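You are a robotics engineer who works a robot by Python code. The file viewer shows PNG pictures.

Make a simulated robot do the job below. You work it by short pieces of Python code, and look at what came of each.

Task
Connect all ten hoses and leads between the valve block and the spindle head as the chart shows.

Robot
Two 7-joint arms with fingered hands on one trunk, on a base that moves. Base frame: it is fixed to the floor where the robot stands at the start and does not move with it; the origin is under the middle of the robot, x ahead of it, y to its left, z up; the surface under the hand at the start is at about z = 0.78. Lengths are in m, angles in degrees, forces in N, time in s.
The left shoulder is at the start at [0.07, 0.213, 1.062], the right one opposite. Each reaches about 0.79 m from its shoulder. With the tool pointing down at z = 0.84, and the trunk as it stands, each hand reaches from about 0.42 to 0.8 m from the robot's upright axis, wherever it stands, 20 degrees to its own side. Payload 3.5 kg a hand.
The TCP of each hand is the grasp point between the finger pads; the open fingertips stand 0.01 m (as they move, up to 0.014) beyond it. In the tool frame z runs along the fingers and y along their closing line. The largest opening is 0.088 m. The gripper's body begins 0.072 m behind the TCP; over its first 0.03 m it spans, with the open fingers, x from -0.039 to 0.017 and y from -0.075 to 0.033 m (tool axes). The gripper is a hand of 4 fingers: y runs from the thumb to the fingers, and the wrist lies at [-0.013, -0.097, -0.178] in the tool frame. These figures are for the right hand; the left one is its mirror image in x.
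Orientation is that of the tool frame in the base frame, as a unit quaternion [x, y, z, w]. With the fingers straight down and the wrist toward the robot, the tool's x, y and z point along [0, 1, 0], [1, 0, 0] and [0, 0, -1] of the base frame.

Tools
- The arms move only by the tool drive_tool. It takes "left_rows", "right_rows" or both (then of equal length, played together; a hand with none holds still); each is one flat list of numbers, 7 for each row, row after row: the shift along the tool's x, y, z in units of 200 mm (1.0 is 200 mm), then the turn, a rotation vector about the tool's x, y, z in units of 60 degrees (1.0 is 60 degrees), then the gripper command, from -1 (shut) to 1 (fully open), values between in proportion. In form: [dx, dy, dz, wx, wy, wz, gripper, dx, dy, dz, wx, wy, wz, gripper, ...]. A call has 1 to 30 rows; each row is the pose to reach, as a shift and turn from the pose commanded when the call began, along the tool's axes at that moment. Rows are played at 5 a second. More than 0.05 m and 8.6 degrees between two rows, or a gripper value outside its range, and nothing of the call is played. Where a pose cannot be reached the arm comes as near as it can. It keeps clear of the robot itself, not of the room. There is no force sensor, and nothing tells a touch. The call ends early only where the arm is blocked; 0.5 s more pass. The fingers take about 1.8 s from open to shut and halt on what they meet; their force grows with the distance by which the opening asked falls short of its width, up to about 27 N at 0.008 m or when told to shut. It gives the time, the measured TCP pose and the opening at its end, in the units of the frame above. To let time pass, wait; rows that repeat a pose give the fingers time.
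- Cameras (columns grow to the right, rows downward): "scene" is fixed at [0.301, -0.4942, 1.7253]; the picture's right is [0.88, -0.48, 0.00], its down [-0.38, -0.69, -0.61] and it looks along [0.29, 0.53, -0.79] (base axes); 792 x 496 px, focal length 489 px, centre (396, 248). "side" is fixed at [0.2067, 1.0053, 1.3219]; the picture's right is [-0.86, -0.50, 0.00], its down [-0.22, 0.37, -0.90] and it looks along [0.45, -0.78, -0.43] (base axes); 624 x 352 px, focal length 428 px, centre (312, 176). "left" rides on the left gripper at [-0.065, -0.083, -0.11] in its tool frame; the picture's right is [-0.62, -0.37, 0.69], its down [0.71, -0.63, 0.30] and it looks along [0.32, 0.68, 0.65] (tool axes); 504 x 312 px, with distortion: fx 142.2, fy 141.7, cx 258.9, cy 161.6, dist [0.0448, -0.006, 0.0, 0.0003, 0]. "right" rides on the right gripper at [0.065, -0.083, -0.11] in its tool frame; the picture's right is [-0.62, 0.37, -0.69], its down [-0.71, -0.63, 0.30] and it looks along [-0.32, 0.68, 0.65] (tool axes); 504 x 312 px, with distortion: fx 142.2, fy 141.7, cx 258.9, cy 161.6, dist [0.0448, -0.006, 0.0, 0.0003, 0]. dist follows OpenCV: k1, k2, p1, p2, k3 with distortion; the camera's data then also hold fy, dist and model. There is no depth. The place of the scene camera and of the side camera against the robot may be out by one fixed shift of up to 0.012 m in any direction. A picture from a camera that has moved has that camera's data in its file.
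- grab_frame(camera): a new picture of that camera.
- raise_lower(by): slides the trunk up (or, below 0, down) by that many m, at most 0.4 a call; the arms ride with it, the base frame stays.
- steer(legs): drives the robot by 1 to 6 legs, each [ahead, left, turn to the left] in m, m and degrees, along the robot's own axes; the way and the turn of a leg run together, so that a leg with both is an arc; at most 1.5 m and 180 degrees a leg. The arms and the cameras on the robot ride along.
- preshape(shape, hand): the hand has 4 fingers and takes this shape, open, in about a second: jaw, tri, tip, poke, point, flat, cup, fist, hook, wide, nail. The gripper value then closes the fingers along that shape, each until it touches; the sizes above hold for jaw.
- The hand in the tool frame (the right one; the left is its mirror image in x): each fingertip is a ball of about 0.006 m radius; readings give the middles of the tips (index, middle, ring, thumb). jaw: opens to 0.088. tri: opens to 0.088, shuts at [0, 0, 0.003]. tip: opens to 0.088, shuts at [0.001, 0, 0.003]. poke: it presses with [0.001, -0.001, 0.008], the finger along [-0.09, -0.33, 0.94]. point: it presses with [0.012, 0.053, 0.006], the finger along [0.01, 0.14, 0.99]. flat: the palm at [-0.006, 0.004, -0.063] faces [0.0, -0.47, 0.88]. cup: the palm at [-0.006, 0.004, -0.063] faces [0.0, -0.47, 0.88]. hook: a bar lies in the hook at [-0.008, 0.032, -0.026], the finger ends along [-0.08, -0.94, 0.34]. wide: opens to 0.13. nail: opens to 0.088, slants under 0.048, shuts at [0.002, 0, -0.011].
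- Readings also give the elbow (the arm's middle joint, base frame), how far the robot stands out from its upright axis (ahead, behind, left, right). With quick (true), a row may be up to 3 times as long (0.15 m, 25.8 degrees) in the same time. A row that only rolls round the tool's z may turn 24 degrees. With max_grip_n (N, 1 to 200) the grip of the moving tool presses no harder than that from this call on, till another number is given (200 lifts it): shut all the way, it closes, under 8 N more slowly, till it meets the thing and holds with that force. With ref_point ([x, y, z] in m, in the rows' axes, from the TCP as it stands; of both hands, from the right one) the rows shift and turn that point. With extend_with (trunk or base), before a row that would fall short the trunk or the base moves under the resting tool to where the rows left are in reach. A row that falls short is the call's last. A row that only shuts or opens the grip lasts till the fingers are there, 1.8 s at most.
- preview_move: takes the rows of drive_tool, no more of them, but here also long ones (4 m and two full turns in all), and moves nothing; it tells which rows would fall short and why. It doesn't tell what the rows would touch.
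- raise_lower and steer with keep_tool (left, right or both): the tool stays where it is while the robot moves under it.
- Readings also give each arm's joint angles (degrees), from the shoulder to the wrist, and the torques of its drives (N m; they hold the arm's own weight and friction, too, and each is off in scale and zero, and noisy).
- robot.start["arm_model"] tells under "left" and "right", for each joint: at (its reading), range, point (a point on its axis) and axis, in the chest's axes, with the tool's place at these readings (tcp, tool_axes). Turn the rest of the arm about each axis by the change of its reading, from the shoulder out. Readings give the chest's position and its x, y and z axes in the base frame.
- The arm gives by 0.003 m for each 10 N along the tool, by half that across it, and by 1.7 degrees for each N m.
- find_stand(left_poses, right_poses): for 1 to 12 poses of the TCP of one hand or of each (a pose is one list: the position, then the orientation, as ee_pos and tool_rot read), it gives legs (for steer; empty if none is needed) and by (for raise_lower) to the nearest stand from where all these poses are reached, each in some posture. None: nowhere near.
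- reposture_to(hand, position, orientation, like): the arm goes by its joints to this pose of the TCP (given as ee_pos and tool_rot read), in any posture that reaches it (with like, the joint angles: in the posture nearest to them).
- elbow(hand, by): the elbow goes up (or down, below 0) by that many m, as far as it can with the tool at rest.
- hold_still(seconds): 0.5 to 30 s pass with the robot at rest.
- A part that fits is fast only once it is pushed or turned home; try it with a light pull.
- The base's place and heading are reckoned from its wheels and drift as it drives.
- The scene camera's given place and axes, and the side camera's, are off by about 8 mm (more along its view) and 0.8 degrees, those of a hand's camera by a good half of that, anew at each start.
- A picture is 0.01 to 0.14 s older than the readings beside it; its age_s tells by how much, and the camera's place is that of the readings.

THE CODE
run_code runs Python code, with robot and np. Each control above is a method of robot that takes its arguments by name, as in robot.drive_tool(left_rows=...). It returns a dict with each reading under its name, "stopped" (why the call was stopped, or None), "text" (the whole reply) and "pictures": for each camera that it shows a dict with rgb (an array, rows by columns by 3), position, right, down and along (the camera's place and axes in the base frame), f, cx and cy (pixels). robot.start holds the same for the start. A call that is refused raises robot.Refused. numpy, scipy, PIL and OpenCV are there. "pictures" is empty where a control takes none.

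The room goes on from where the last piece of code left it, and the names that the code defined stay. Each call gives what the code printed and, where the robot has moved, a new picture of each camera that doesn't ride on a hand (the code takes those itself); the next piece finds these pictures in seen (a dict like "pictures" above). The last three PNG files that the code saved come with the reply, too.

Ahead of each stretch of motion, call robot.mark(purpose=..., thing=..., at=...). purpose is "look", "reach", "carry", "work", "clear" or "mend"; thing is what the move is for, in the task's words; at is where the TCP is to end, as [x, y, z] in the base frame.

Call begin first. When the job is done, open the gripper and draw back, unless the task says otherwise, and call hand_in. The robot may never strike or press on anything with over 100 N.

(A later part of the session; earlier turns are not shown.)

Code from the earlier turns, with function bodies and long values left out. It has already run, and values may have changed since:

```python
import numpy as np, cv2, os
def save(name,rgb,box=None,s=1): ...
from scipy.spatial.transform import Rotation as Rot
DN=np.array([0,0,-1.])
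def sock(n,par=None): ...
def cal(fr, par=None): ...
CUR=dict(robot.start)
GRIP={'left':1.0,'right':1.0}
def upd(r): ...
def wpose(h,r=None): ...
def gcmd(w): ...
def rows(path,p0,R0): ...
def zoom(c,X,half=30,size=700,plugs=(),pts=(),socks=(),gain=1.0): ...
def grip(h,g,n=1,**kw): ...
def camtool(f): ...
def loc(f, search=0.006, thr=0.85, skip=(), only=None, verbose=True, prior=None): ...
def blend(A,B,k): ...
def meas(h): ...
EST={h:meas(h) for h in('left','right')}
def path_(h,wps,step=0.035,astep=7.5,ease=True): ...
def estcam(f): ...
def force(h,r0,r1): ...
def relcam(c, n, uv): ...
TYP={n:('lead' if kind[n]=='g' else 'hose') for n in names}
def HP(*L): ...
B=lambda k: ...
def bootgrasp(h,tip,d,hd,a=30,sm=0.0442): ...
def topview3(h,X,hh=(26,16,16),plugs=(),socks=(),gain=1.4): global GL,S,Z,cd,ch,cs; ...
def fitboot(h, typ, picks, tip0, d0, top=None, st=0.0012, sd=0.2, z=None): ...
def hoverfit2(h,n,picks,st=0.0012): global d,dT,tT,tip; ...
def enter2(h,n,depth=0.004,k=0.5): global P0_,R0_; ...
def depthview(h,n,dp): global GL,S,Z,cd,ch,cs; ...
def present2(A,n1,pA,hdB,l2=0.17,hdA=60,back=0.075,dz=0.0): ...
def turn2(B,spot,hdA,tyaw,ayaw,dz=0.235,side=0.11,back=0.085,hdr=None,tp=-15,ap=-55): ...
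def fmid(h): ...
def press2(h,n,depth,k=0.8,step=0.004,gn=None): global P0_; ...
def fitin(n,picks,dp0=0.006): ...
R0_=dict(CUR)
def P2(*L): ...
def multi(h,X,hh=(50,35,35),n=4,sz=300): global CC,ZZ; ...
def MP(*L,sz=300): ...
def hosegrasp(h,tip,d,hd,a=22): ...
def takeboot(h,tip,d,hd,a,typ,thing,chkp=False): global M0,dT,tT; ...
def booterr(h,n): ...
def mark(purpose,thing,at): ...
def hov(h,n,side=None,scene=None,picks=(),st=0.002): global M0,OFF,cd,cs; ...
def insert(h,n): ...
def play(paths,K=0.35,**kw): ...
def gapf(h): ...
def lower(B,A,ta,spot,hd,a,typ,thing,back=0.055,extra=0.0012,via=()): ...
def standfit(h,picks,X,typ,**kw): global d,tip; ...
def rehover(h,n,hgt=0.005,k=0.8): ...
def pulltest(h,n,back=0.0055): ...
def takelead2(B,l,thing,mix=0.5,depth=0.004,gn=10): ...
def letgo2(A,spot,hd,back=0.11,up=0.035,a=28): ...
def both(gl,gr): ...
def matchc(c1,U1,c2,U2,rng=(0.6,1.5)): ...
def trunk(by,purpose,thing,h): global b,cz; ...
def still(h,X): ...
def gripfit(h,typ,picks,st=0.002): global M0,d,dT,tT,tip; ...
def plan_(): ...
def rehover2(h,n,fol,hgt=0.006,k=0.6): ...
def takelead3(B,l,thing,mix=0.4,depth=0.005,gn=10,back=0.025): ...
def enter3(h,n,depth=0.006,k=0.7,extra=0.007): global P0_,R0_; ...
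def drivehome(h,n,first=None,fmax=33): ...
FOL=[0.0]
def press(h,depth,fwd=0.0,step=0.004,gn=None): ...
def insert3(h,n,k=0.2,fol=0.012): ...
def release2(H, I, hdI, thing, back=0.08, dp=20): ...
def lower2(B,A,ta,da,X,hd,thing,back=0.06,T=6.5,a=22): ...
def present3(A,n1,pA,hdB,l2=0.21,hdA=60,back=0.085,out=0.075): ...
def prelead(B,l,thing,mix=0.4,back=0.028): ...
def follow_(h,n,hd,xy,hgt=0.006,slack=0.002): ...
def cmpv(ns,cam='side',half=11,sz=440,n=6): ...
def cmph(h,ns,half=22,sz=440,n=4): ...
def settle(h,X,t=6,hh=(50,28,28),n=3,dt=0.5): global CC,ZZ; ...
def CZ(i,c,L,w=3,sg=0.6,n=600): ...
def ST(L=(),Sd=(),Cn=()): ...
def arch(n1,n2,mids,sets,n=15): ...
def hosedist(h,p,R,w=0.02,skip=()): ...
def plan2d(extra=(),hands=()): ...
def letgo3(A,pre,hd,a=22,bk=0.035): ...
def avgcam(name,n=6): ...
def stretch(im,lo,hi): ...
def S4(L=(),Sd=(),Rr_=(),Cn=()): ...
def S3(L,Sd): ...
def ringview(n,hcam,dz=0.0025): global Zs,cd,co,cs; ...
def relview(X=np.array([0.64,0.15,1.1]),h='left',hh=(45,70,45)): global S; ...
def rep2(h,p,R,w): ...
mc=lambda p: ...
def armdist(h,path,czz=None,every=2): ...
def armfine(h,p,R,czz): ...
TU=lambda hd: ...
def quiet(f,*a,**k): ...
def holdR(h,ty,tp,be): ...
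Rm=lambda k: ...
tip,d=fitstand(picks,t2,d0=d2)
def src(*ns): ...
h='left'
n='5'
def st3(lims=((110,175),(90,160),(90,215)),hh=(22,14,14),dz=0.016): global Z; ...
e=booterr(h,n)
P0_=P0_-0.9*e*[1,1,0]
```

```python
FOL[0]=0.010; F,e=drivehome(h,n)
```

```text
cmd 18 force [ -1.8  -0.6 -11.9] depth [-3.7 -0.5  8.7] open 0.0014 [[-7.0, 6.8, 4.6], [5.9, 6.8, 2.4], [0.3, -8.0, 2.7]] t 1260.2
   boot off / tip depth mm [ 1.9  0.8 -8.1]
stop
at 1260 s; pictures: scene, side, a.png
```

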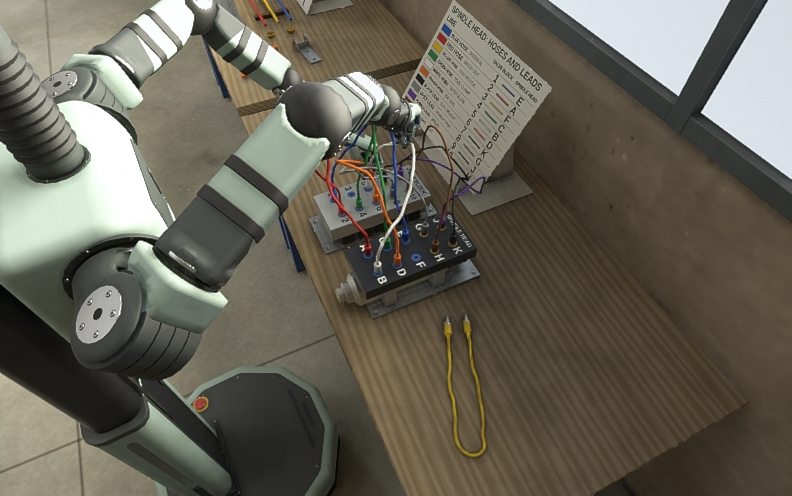

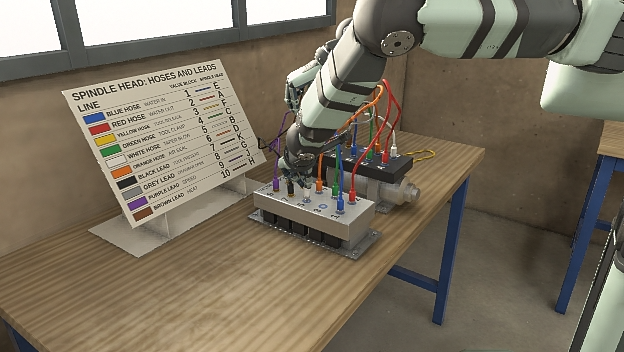

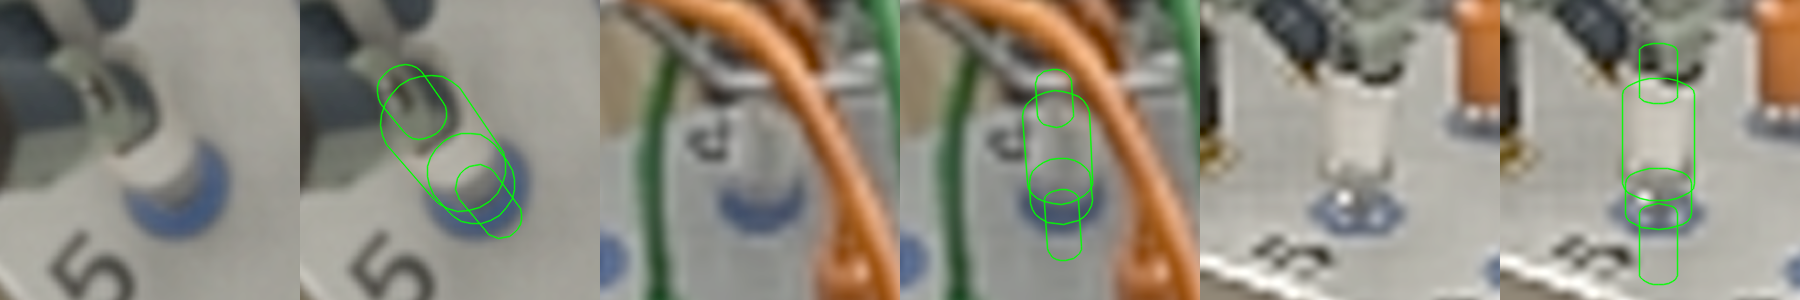

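```python
F,e=drivehome(h,n,first=0.026)
```

```text
cmd 26 force [  2.   -5.  -19.6] depth [-2.6 -2.  12.6] open 0.0019 [[-8.0, 8.5, 4.4], [7.4, 9.4, 3.4], [-3.3, -7.5, 3.5]] t 1260.9
   boot off / tip depth mm [ -0.2  -0.5 -11.8]
cmd 34 force [  6.   -7.5 -30.3] depth [-3.6 -2.7 15. ] open 0.0024 [[-7.8, 9.0, 4.0], [7.4, 9.4, 3.4], [-4.4, -6.3, 2.9]] t 1261.6
   boot off / tip depth mm [  1.5   0.  -13.6]
STOPPED stopped in row 2 (left hand): the arm was blocked; the commanded pose is now the measured one
cmd 42 force [  3.9  -3.6 -11. ] depth [-8.5 -3.  12.8] open 0.0002 [[-6.8, 7.0, 4.7], [7.2, 6.0, 3.2], [-4.6, -7.9, 3.0]] t 1262.6
   boot off / tip depth mm [  3.3   1.1 -11.8]
cmd 50 force [  6.4  -6.7 -22.4] depth [-10.   -3.6  13.8] open 0.0026 [[-7.6, 6.5, 4.3], [7.2, 6.0, 3.2], [-5.0, -7.5, 2.0]] t 1263.6
   boot off / tip depth mm [  2.1   0.7 -12. ]
cmd 58 force [  7.1  -9.3 -31. ] depth [-10.3  -5.1  14.9] open 0.0013 [[-7.9, 8.3, 4.5], [7.2, 6.0, 3.2], [-6.1, -6.3, 2.2]] t 1264.5
   boot off / tip depth mm [  1.4   0.6 -13. ]
at 1265 s; pictures: scene, side, a.png
```

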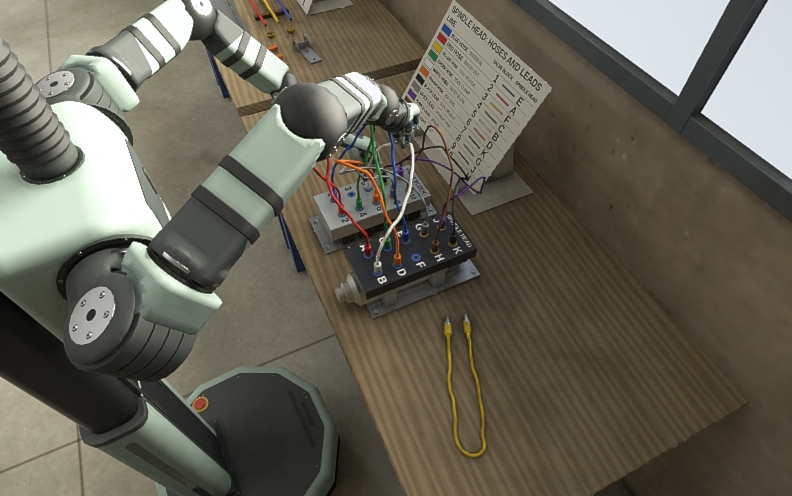

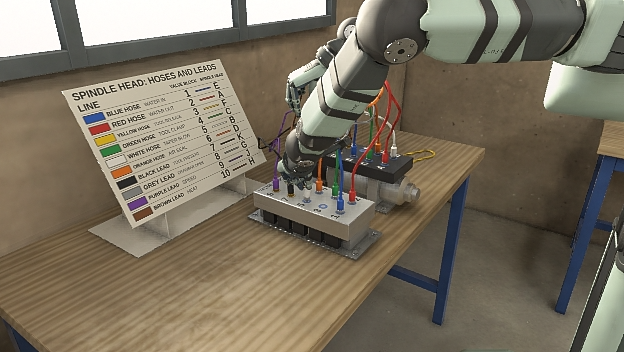

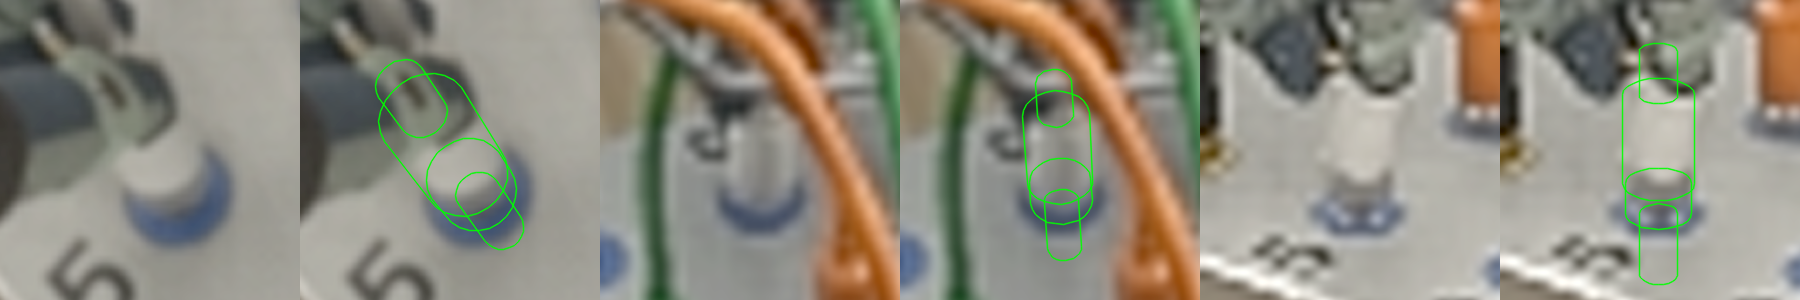

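```python
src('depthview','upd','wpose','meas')
print(CUR['left_fingertips'],meas('left')[0],EST['left'][0],wpose('left')[0])
cd=cal(avgcam('side')); cs=cal(avgcam('scene')); GL=loc(avgcam('left'),prior=meas('left'),thr=0.85); ch=cal(GL); co=estcam(avgcam('right'))
X=sock(n)+[0,0,0.014]
Z=[zoom(c,X,k,600,gain=1.0) for c,k in zip((ch,cs,cd),(22,14,14))]
pl=[(sock(n)-[0,0,0.011],DN,'hose')]
save('a.png',np.vstack([np.hstack([stretch(z[0],*l) for z,l in zip(Z,((40,175),(50,160),(60,215)))]),np.hstack([stretch(zoom(c,X,k,600,gain=1.0,plugs=pl,socks=[n])[0],30,200) for c,k in zip((ch,cs,cd),(22,14,14))])]))
save('b.png',np.hstack([zoom(cd,X+[0,0,0.03],45,900,gain=1.3)[0],zoom(co,X,60,900,gain=1.3)[0]]))
```

```text
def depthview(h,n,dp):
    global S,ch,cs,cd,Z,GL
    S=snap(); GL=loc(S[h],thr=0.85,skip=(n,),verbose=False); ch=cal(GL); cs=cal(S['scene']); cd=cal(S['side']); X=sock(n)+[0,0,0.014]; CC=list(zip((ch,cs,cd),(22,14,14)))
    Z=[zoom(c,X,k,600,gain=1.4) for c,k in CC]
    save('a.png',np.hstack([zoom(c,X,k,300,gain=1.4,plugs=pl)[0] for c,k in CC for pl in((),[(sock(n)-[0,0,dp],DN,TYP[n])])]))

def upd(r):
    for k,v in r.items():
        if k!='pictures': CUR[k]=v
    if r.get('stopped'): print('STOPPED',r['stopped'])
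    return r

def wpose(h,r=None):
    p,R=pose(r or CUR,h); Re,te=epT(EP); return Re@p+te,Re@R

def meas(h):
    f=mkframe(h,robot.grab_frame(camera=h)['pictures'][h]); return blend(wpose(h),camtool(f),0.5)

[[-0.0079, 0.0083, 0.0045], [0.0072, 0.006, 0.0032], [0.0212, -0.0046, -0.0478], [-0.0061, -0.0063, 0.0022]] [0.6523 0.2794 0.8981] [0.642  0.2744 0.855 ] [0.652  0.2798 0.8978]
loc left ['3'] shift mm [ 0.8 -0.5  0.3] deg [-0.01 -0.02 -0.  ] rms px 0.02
at 1265 s; pictures: a.png, b.png
```

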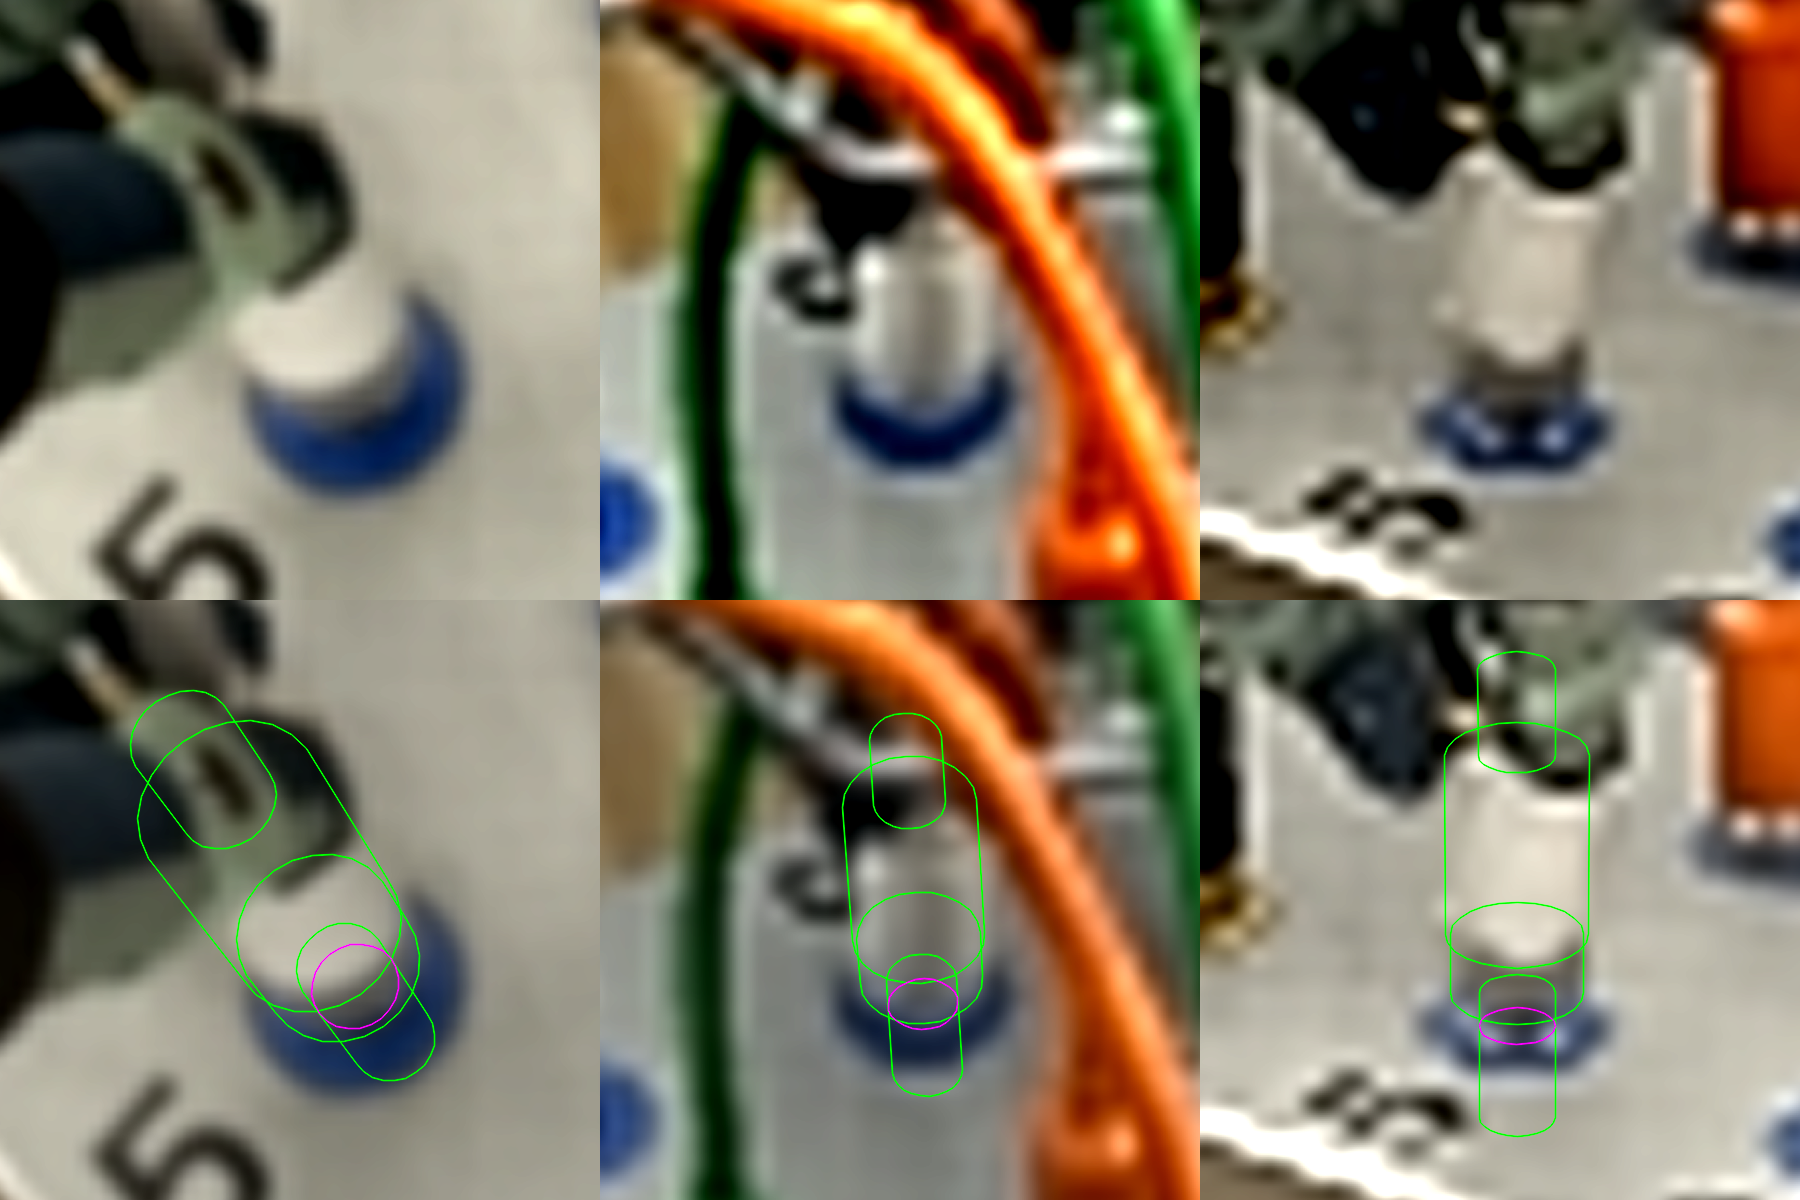

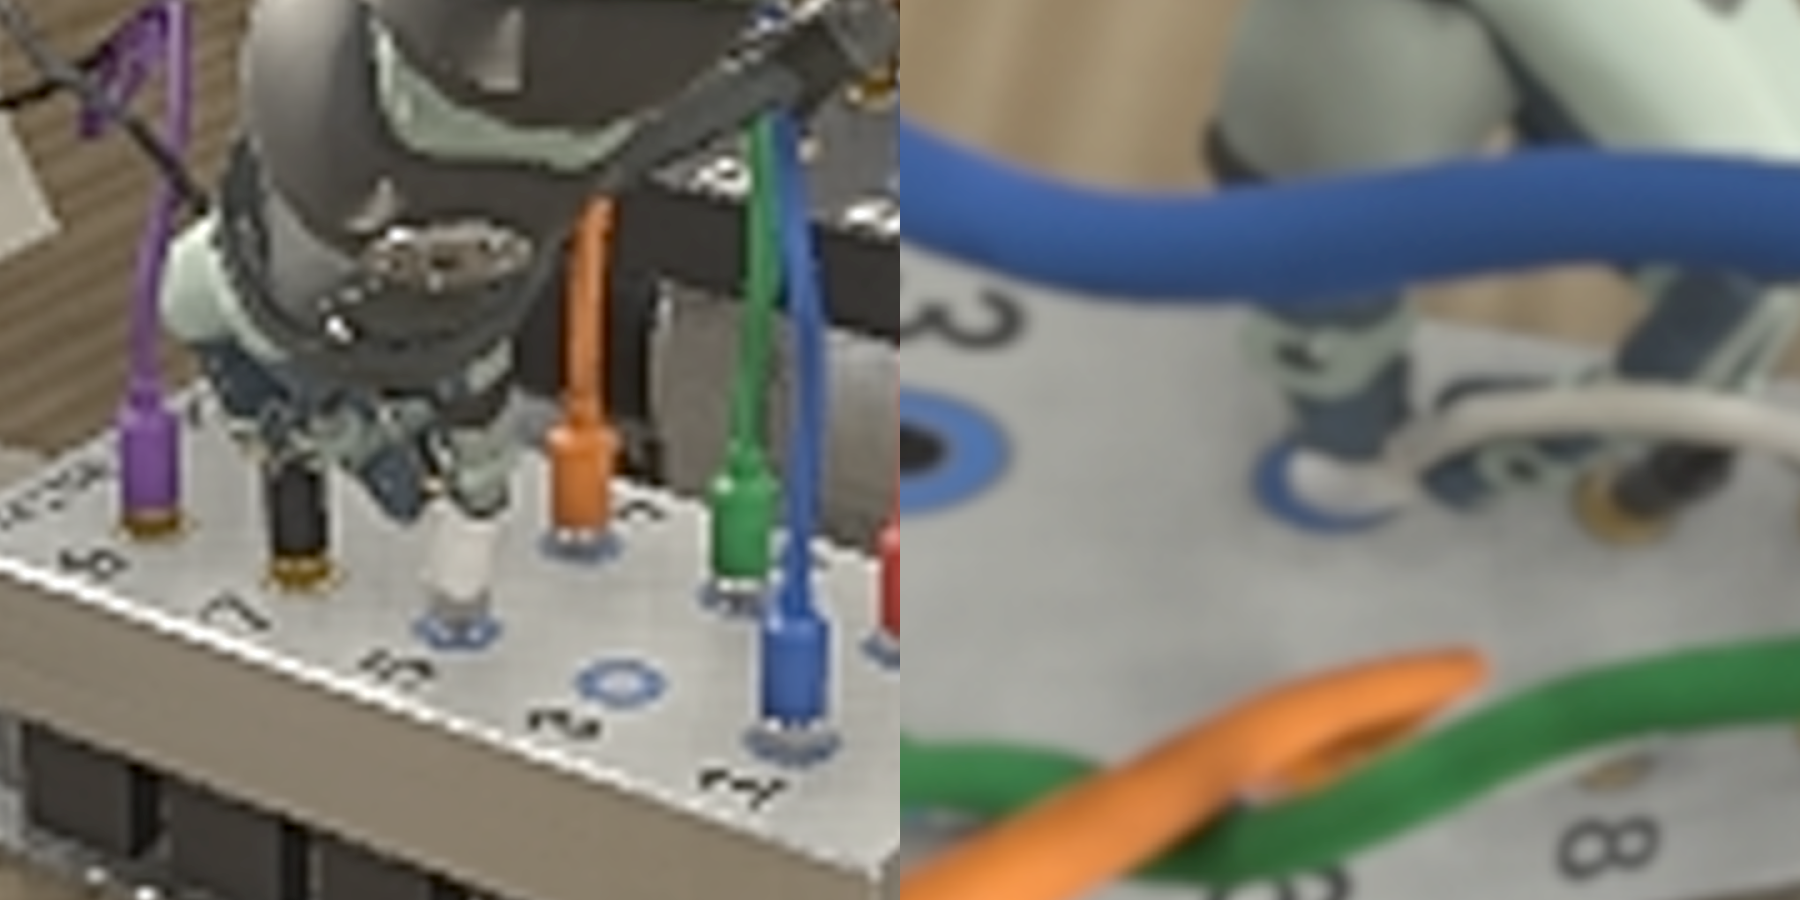

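```python
pm,Rm=meas('left'); print(rep2('left',pm,Rm,0.003)); print(Rm.round(2))
cd=relcam(cd,n,Z[2][1]((1516-1200,427))); cs=relcam(cs,n,Z[1][1]((924-600,404)))
pk=HP((0,0.022,322,312,0.7),(2,'s',1458,200,0.4),(2,'s',1448,310,0.4),(2,'s',1605,215,0.4),(2,'s',1590,330,0.4),(2,0.022,1520,335,0.7),(1,'s',857,300,0.6),(1,'s',1000,300,0.6))
t5,d5=fitboot('left','hose',pk+[],sock(n)-[0,0,0.010],DN,top=(0.008,sock(n)-[0,0,0.002]),st=0.0012)
print((t5-sock(n))*1000,'boot off',((t5-0.05*d5-sock(n))*1000).round(1))
save('a.png',np.hstack([stretch(zoom(c,X,k,600,gain=1.0,plugs=[(t5,d5,'hose')],socks=[n])[0],30,200) for c,k in zip((ch,cs,cd),(22,14,14))]))
F=np.array(CUR['left_fingertips']); print('tips world rel. boot',((pm+F@Rm.T-(t5-0.048*d5))*1000).round(1))
```

```text
[(0.013, 'idx1', '7'), (0.02, 'ringA', '7'), (0.022, 'mid', '7')]
[[ 0.39  0.92 -0.07]
 [ 0.84 -0.38 -0.4 ]
 [-0.39  0.1  -0.92]]
res [ 0.3  0.1 -0.5  0.  -0.1 -0.   0.   0.3  0.5 -0.3  0.1 -0.6  0.2  0.6] sd mm [1.3 1.5 0.9] deg [3.8 3.2] d [ 0.011  0.11  -0.994]
[  0.4318   1.0195 -10.497 ] boot off [-0.1 -4.5 39.2]
tips world rel. boot [[ 6.8 -3.9  0.2]
 [10.6 10.1 -4.8]
 [ 9.7 46.1 35.4]
 [-5.8  4.   0.2]]
at 1265 s; pictures: a.png
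```

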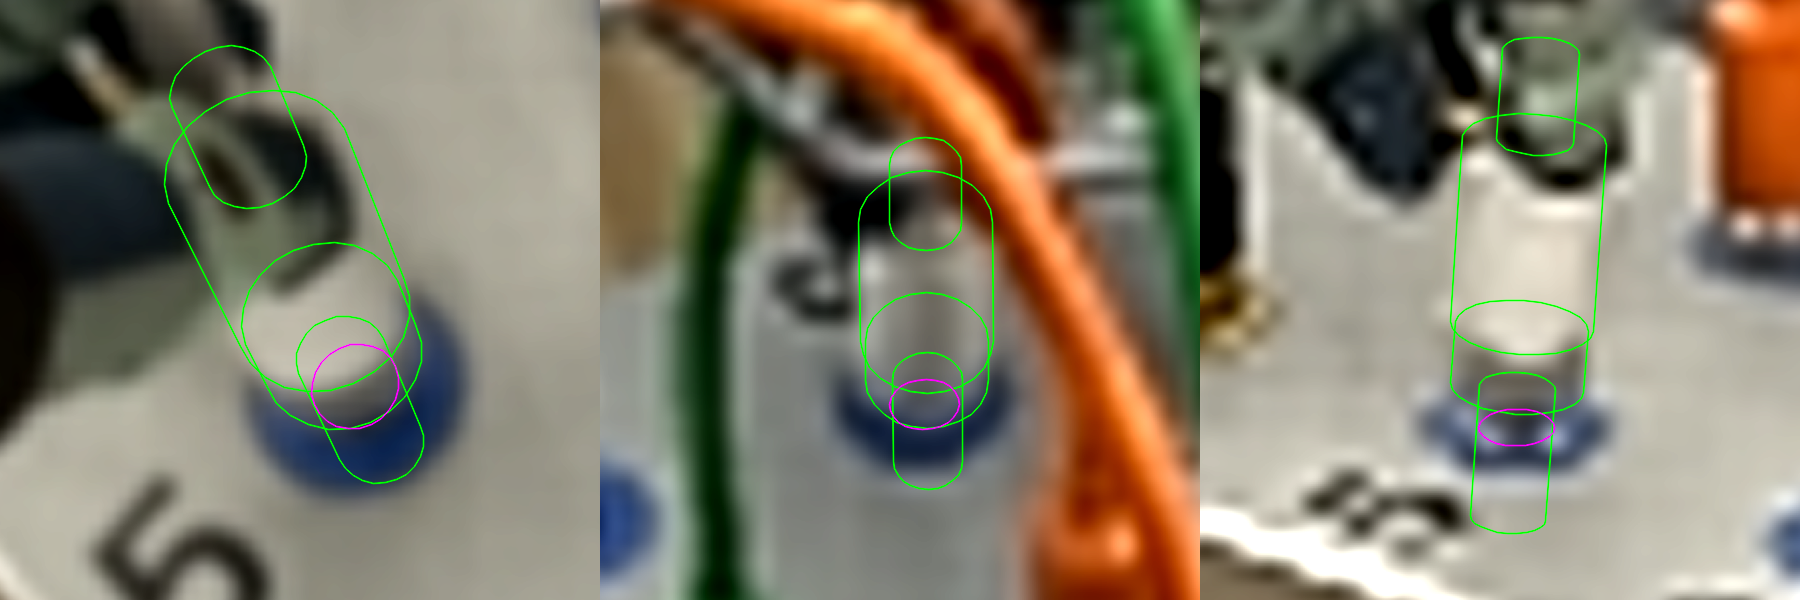

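```python
def nudge(h,v,n_=2):
    p,R=EST[h]; pa=[(p+np.array(v)*(i+1)/n_,R,GRIP[h]) for i in range(n_)]
    r=upd(robot.drive_tool(**{h+'_rows':rows(pa,*EST[h])})); EST[h]=pa[-1][:2]
    print('force',force(h,R0_,CUR)[0],'meas',meas(h)[0].round(4),(np.array(CUR[h+'_fingertips'])[[0,1,3]]*1000).round(1).tolist(),'t',CUR['time_s'])
def look5(dp=0.015):
    global cd,cs,ch,GL,Z
    cd=cal(avgcam('side')); cs=cal(avgcam('scene')); GL=loc(avgcam(h),prior=meas(h),thr=0.85); ch=cal(GL); X=sock(n)+[0,0,0.014]
    Z=[zoom(c,X,k,600,gain=1.0) for c,k in zip((ch,cs,cd),(22,14,14))]; pl=[(sock(n)-[0,0,dp],DN,'hose')]
    save('a.png',np.vstack([np.hstack([stretch(z[0],*l) for z,l in zip(Z,((40,175),(50,160),(60,215)))]),np.hstack([stretch(zoom(c,X,k,600,gain=1.0,plugs=pl,socks=[n])[0],30,200) for c,k in zip((ch,cs,cd),(22,14,14))])]))
mark('work','white hose plug into socket 5',pm+[0,0.005,-0.004])
nudge('left',[0,0.0065,0.001]); look5()
```

```text
force [  6.   -3.9 -21.8] meas [0.6526 0.282  0.8926] [[-7.9, 9.7, 3.9], [7.2, 6.0, 3.2], [-7.6, -6.2, 2.7]] t 1265.4
loc left ['3'] shift mm [ 0.5 -0.3  0.2] deg [-0.01 -0.01 -0.  ] rms px 0.01
at 1265 s; pictures: scene, side, a.png
```

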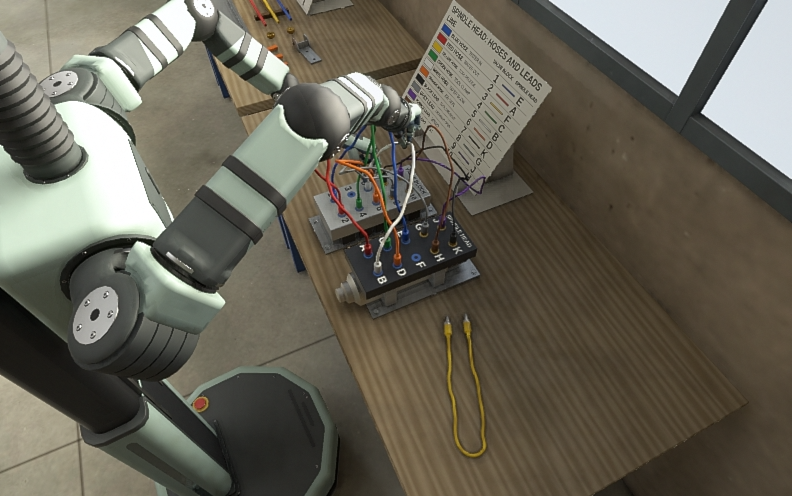

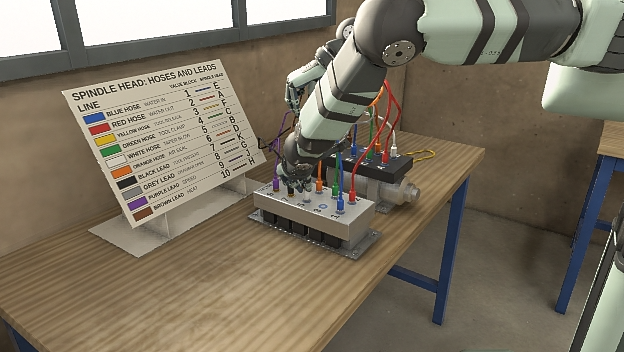

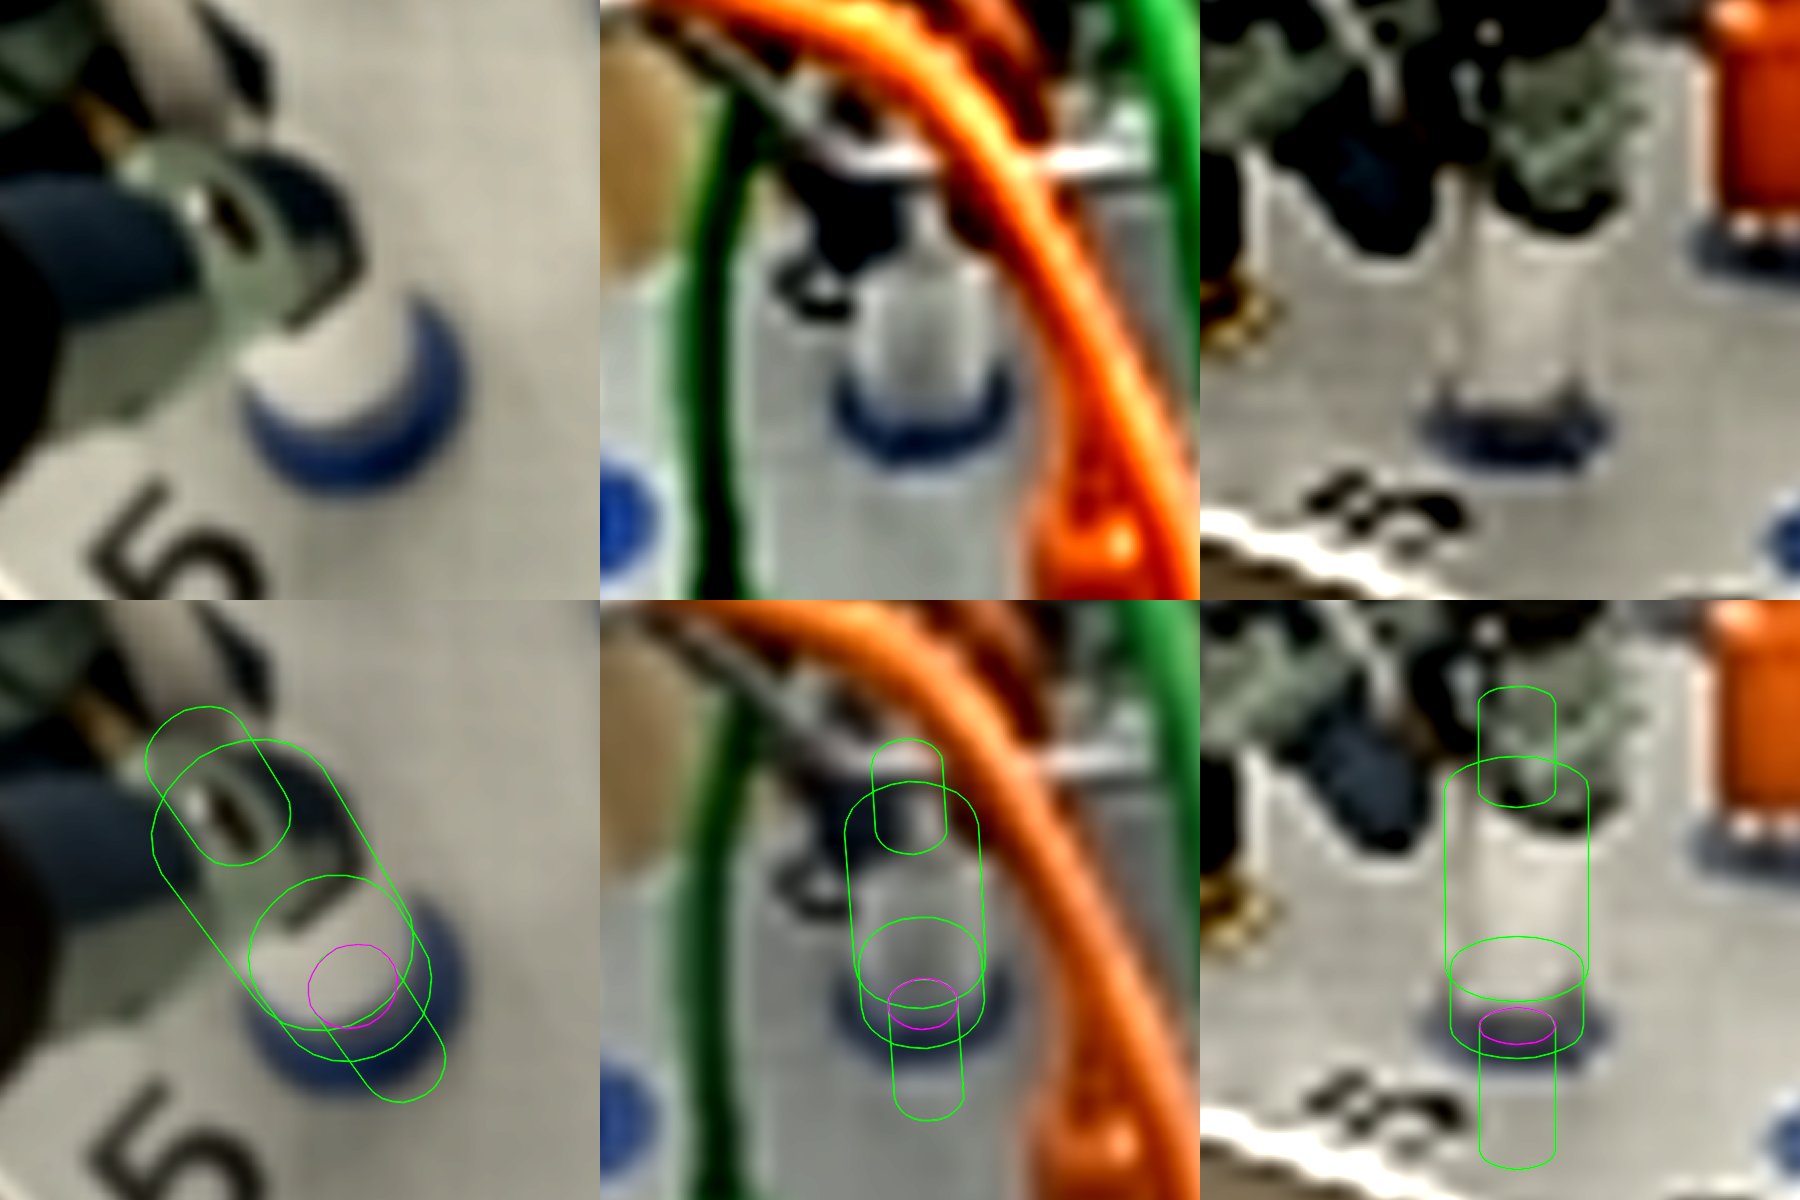

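```python
m0=meas('left')[0]
nudge('left',[0.002,-0.001,0.0225],3); print((meas('left')[0]-m0)*1000); look5()
```

```text
force [ 1.5 -1.3 -0.8] meas [0.6522 0.2823 0.901 ] [[-8.0, 8.6, 3.6], [6.6, 6.3, 3.2], [0.5, -6.7, 2.5]] t 1266.4
[-0.3446  0.3169  8.3425]
loc left ['3'] shift mm [ 0.5 -0.4  0.2] deg [-0.01 -0.01 -0.  ] rms px 0.02
at 1266 s; pictures: scene, side, a.png
```

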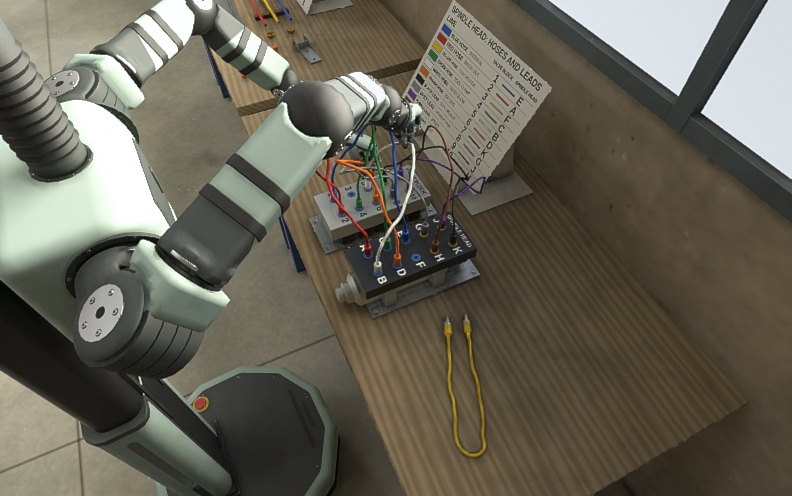

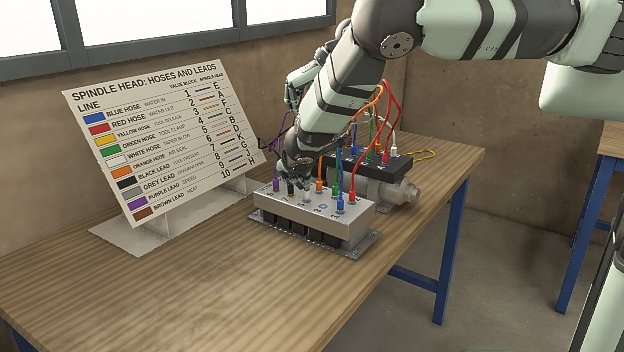

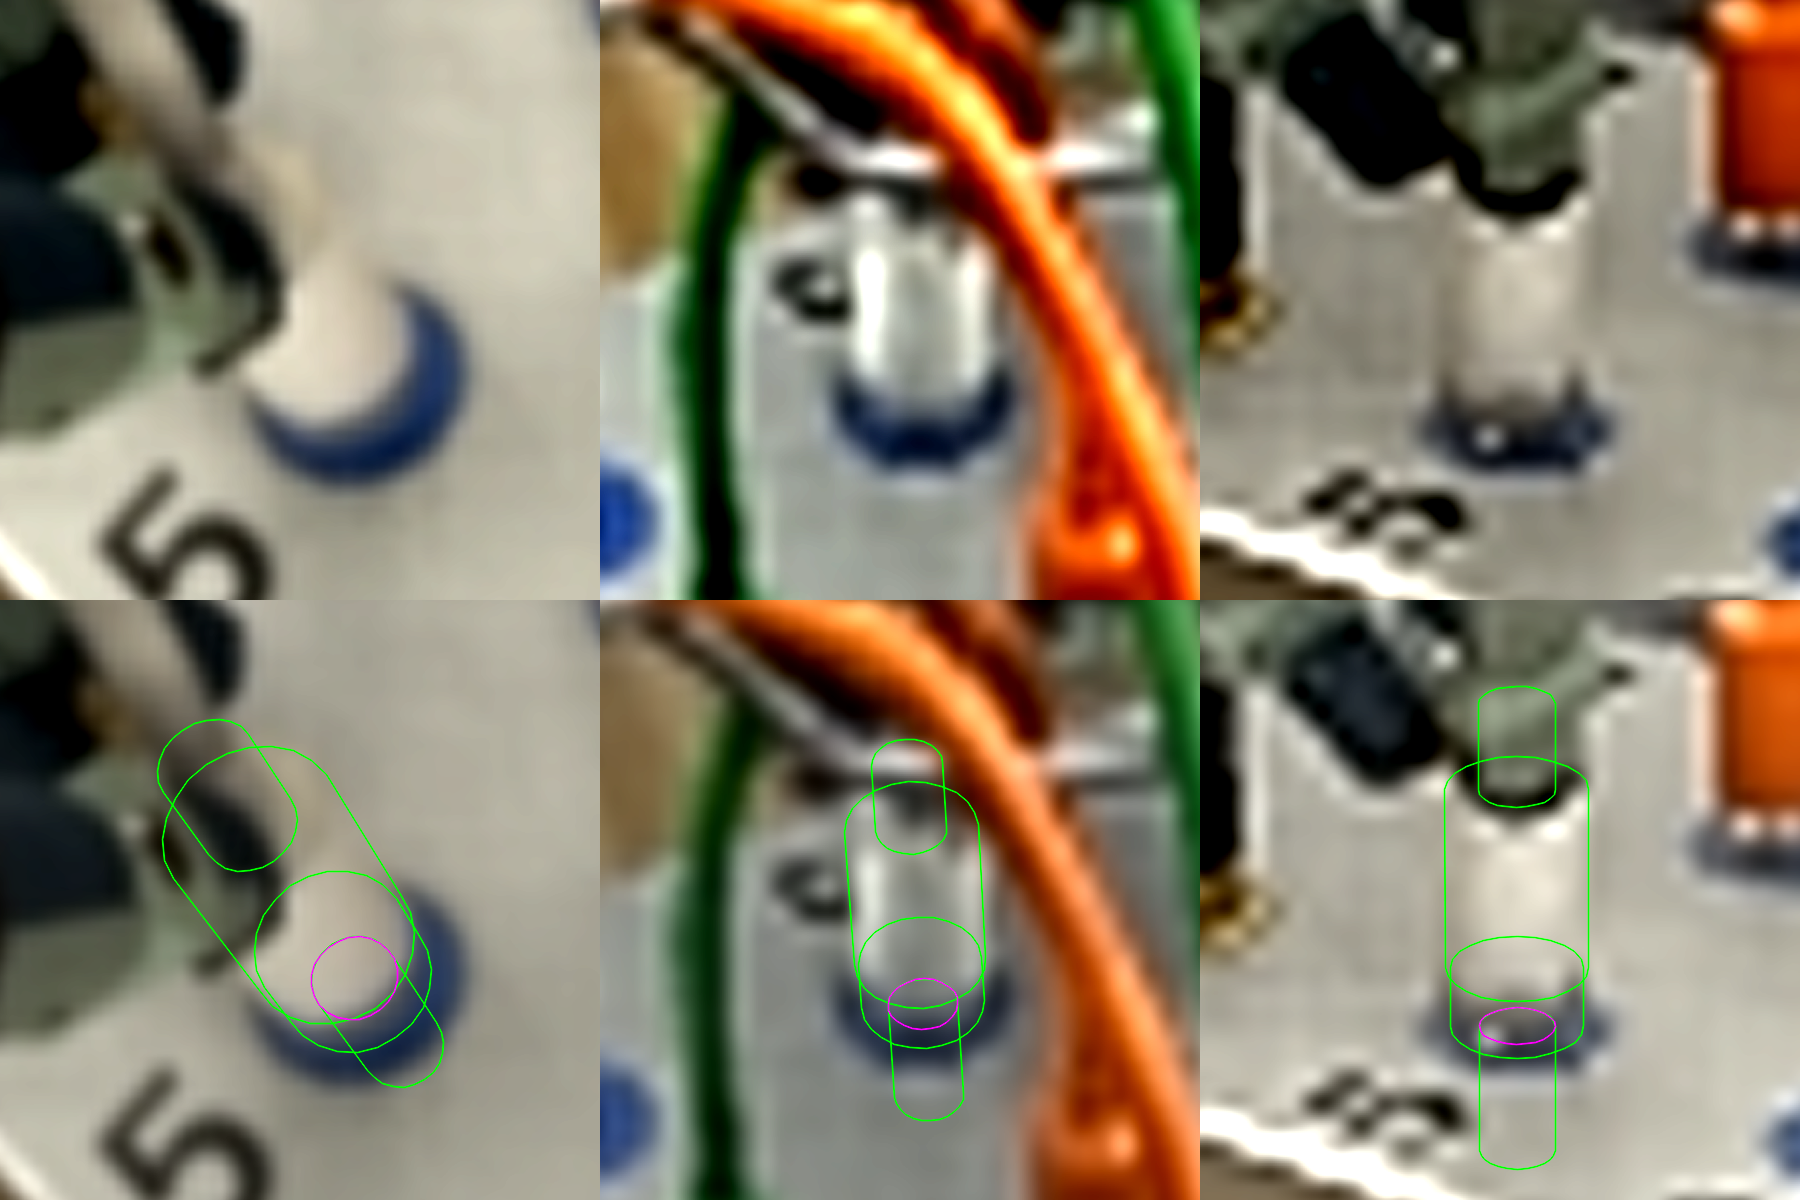

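```python
EST[h]=blend(meas(h),camtool(GL),0.6); p,R=EST[h]; tS=sock(n)-[0,0,0.015]
pg,Rg=bootgrasp(h,tS,DN,-112,24,0.0492); print(p,pg,np.degrees(Rot.from_matrix(Rg@R.T).as_rotvec()).round(1),rep2(h,pg,Rg,0.019))
print('boot in tool',(R.T@(tS+[0,0,0.048]-p)*1000).round(1))
mark('reach','white hose plug in socket 5',pg)
grip(h,gcmd(0.018))
pa=path_(h,[(pg,R,gcmd(0.018))],step=0.005,ease=False); play({h:pa},K=0)
grip(h,gcmd(0.002),n=2,max_grip_n=8); print(CUR[h+'_fingertips']); R0_=dict(CUR); look5()
```

```text
[0.6526 0.2821 0.9011] [0.6503 0.2772 0.9003] [0.5 4.8 0.4] [(0.011, 'idx1', '7'), (0.016, 'mid', '7'), (0.018, 'ringA', '7')]
boot in tool [-3.1 -0.8  9.5]
left open 0.0161 tips [[-0.0073, 0.0149, 0.0047], [-0.0003, -0.0153, 0.0037]] t 1267.3
left at [0.6499 0.278  0.9008] err mm [-0.5  0.8  0.5] deg [-0.   0.1  0.1] open 0.0166 q [101  44  28  90 -11  -7 -53] t 1268.2
left open 0.0035 tips [[-0.0074, 0.0079, 0.0033], [-0.0003, -0.0059, 0.0018]] t 1269.5
[[-0.0074, 0.0079, 0.0033], [0.0081, 0.0052, 0.0018], [0.0206, -0.0063, -0.0484], [-0.0003, -0.0059, 0.0018]]
loc left ['3'] shift mm [ 0.2 -0.7  0.2] deg [-0.02 -0.01 -0.  ] rms px 0.02
at 1270 s; pictures: scene, side, a.png
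```

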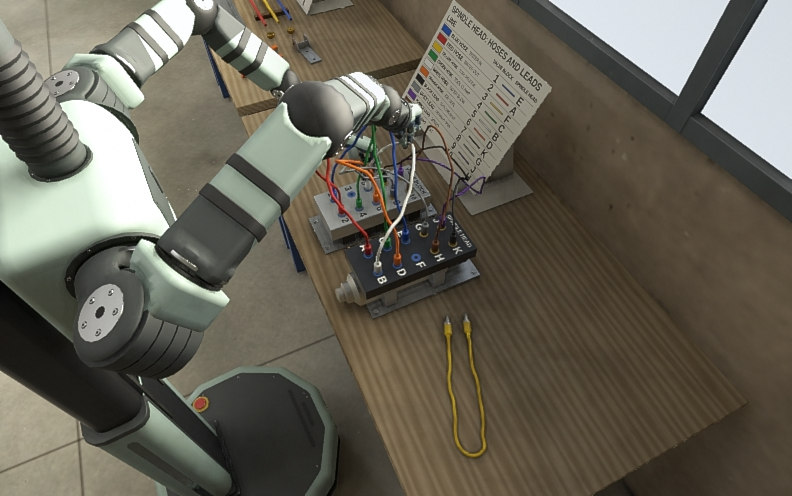

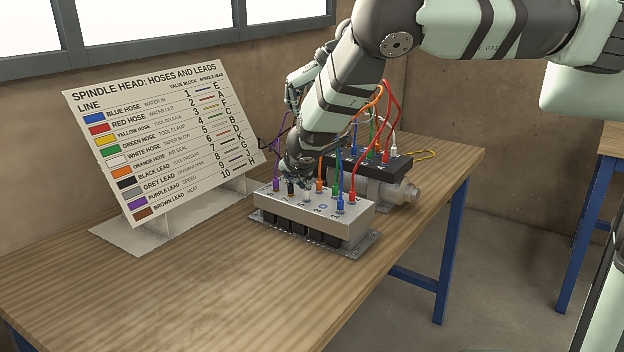

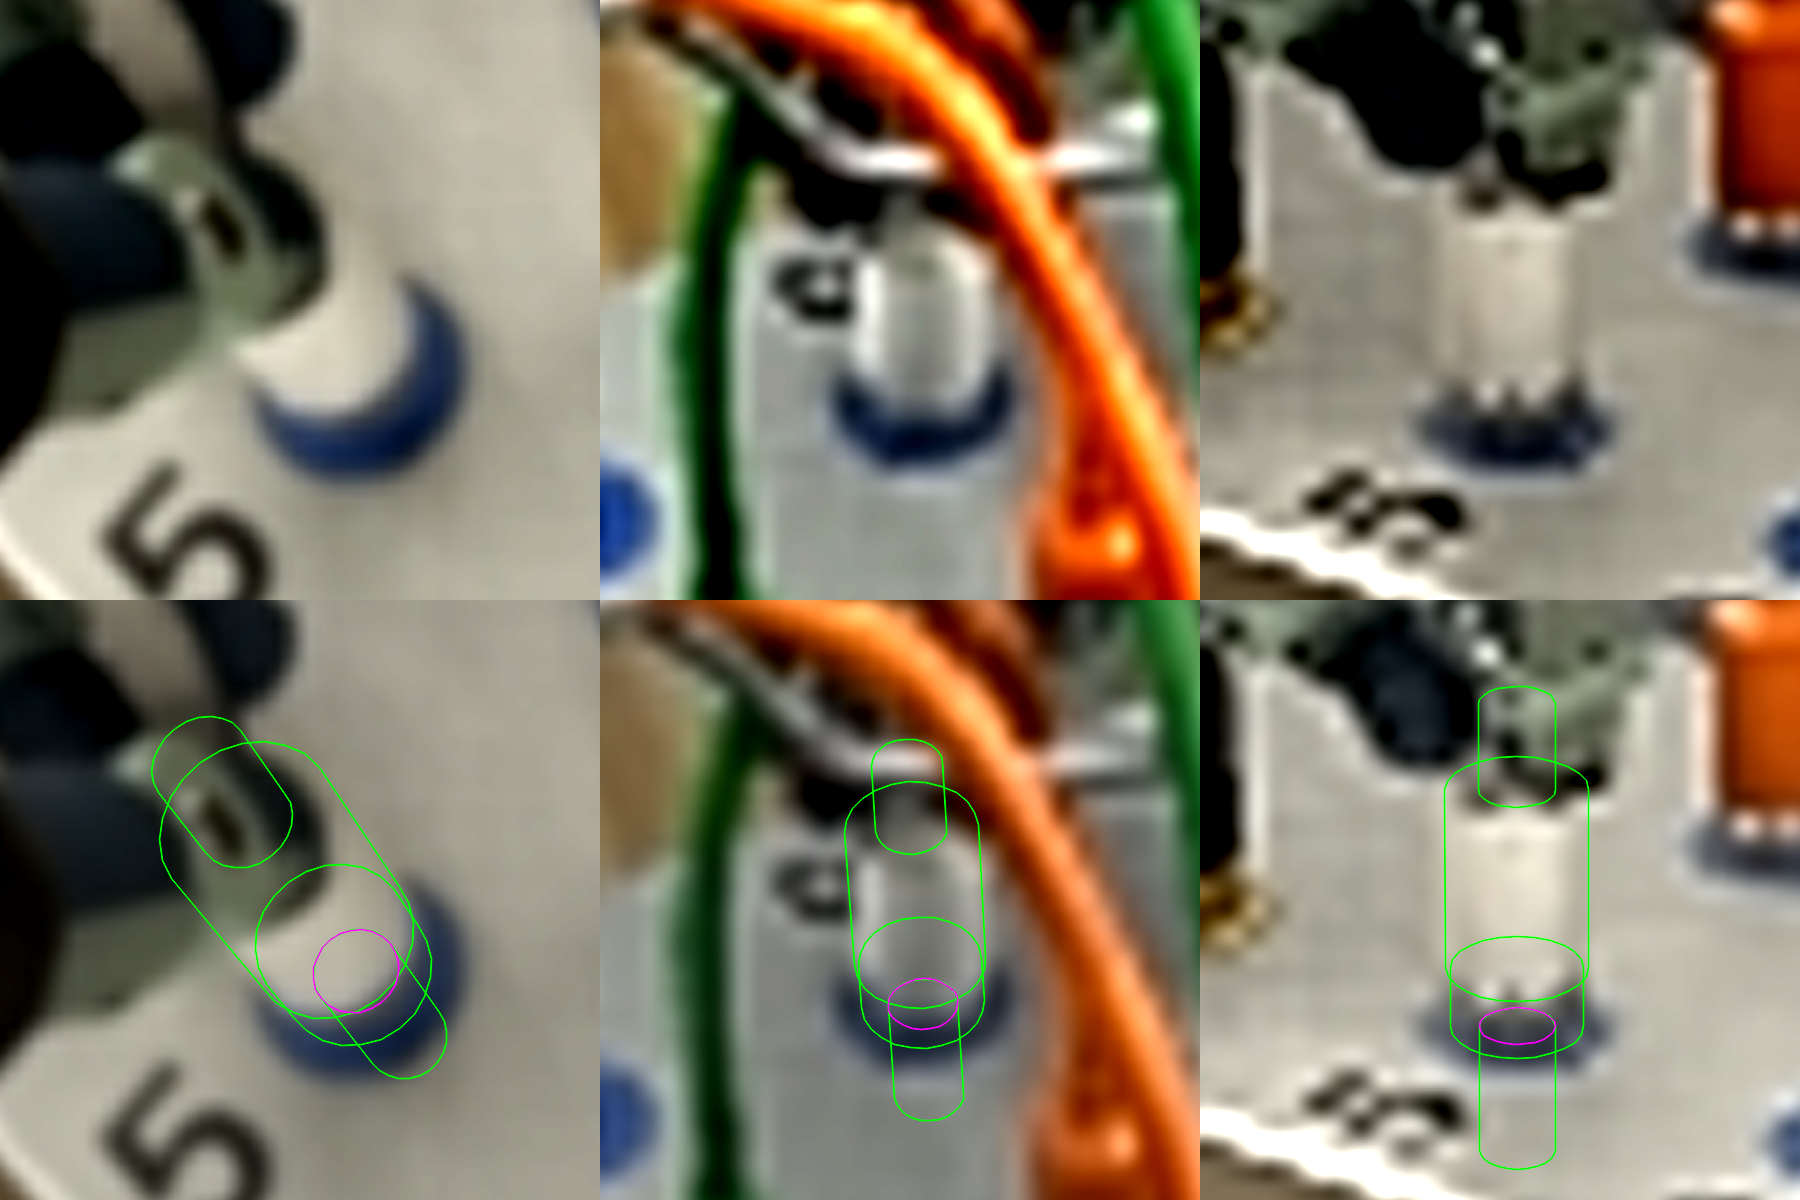

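```python
m0=meas('left')[0]; mark('work','light pull on white hose plug',m0+[0,0,0.003])
nudge('left',[0,0,0.0045],1); print((meas('left')[0]-m0)*1000,CUR['left_opening']); look5()
```

```text
force [-0.4  1.2  4.8] meas [0.6498 0.2775 0.903 ] [[-6.5, 8.1, 4.6], [7.1, 6.1, 3.3], [-0.3, -5.9, 1.8]] t 1270.2
[-0.2242 -0.8171  2.7041] 0.0021
loc left ['3'] shift mm [ 0.3 -0.1  0.1] deg [-0.   -0.01 -0.  ] rms px 0.01
at 1270 s; pictures: scene, side, a.png
```

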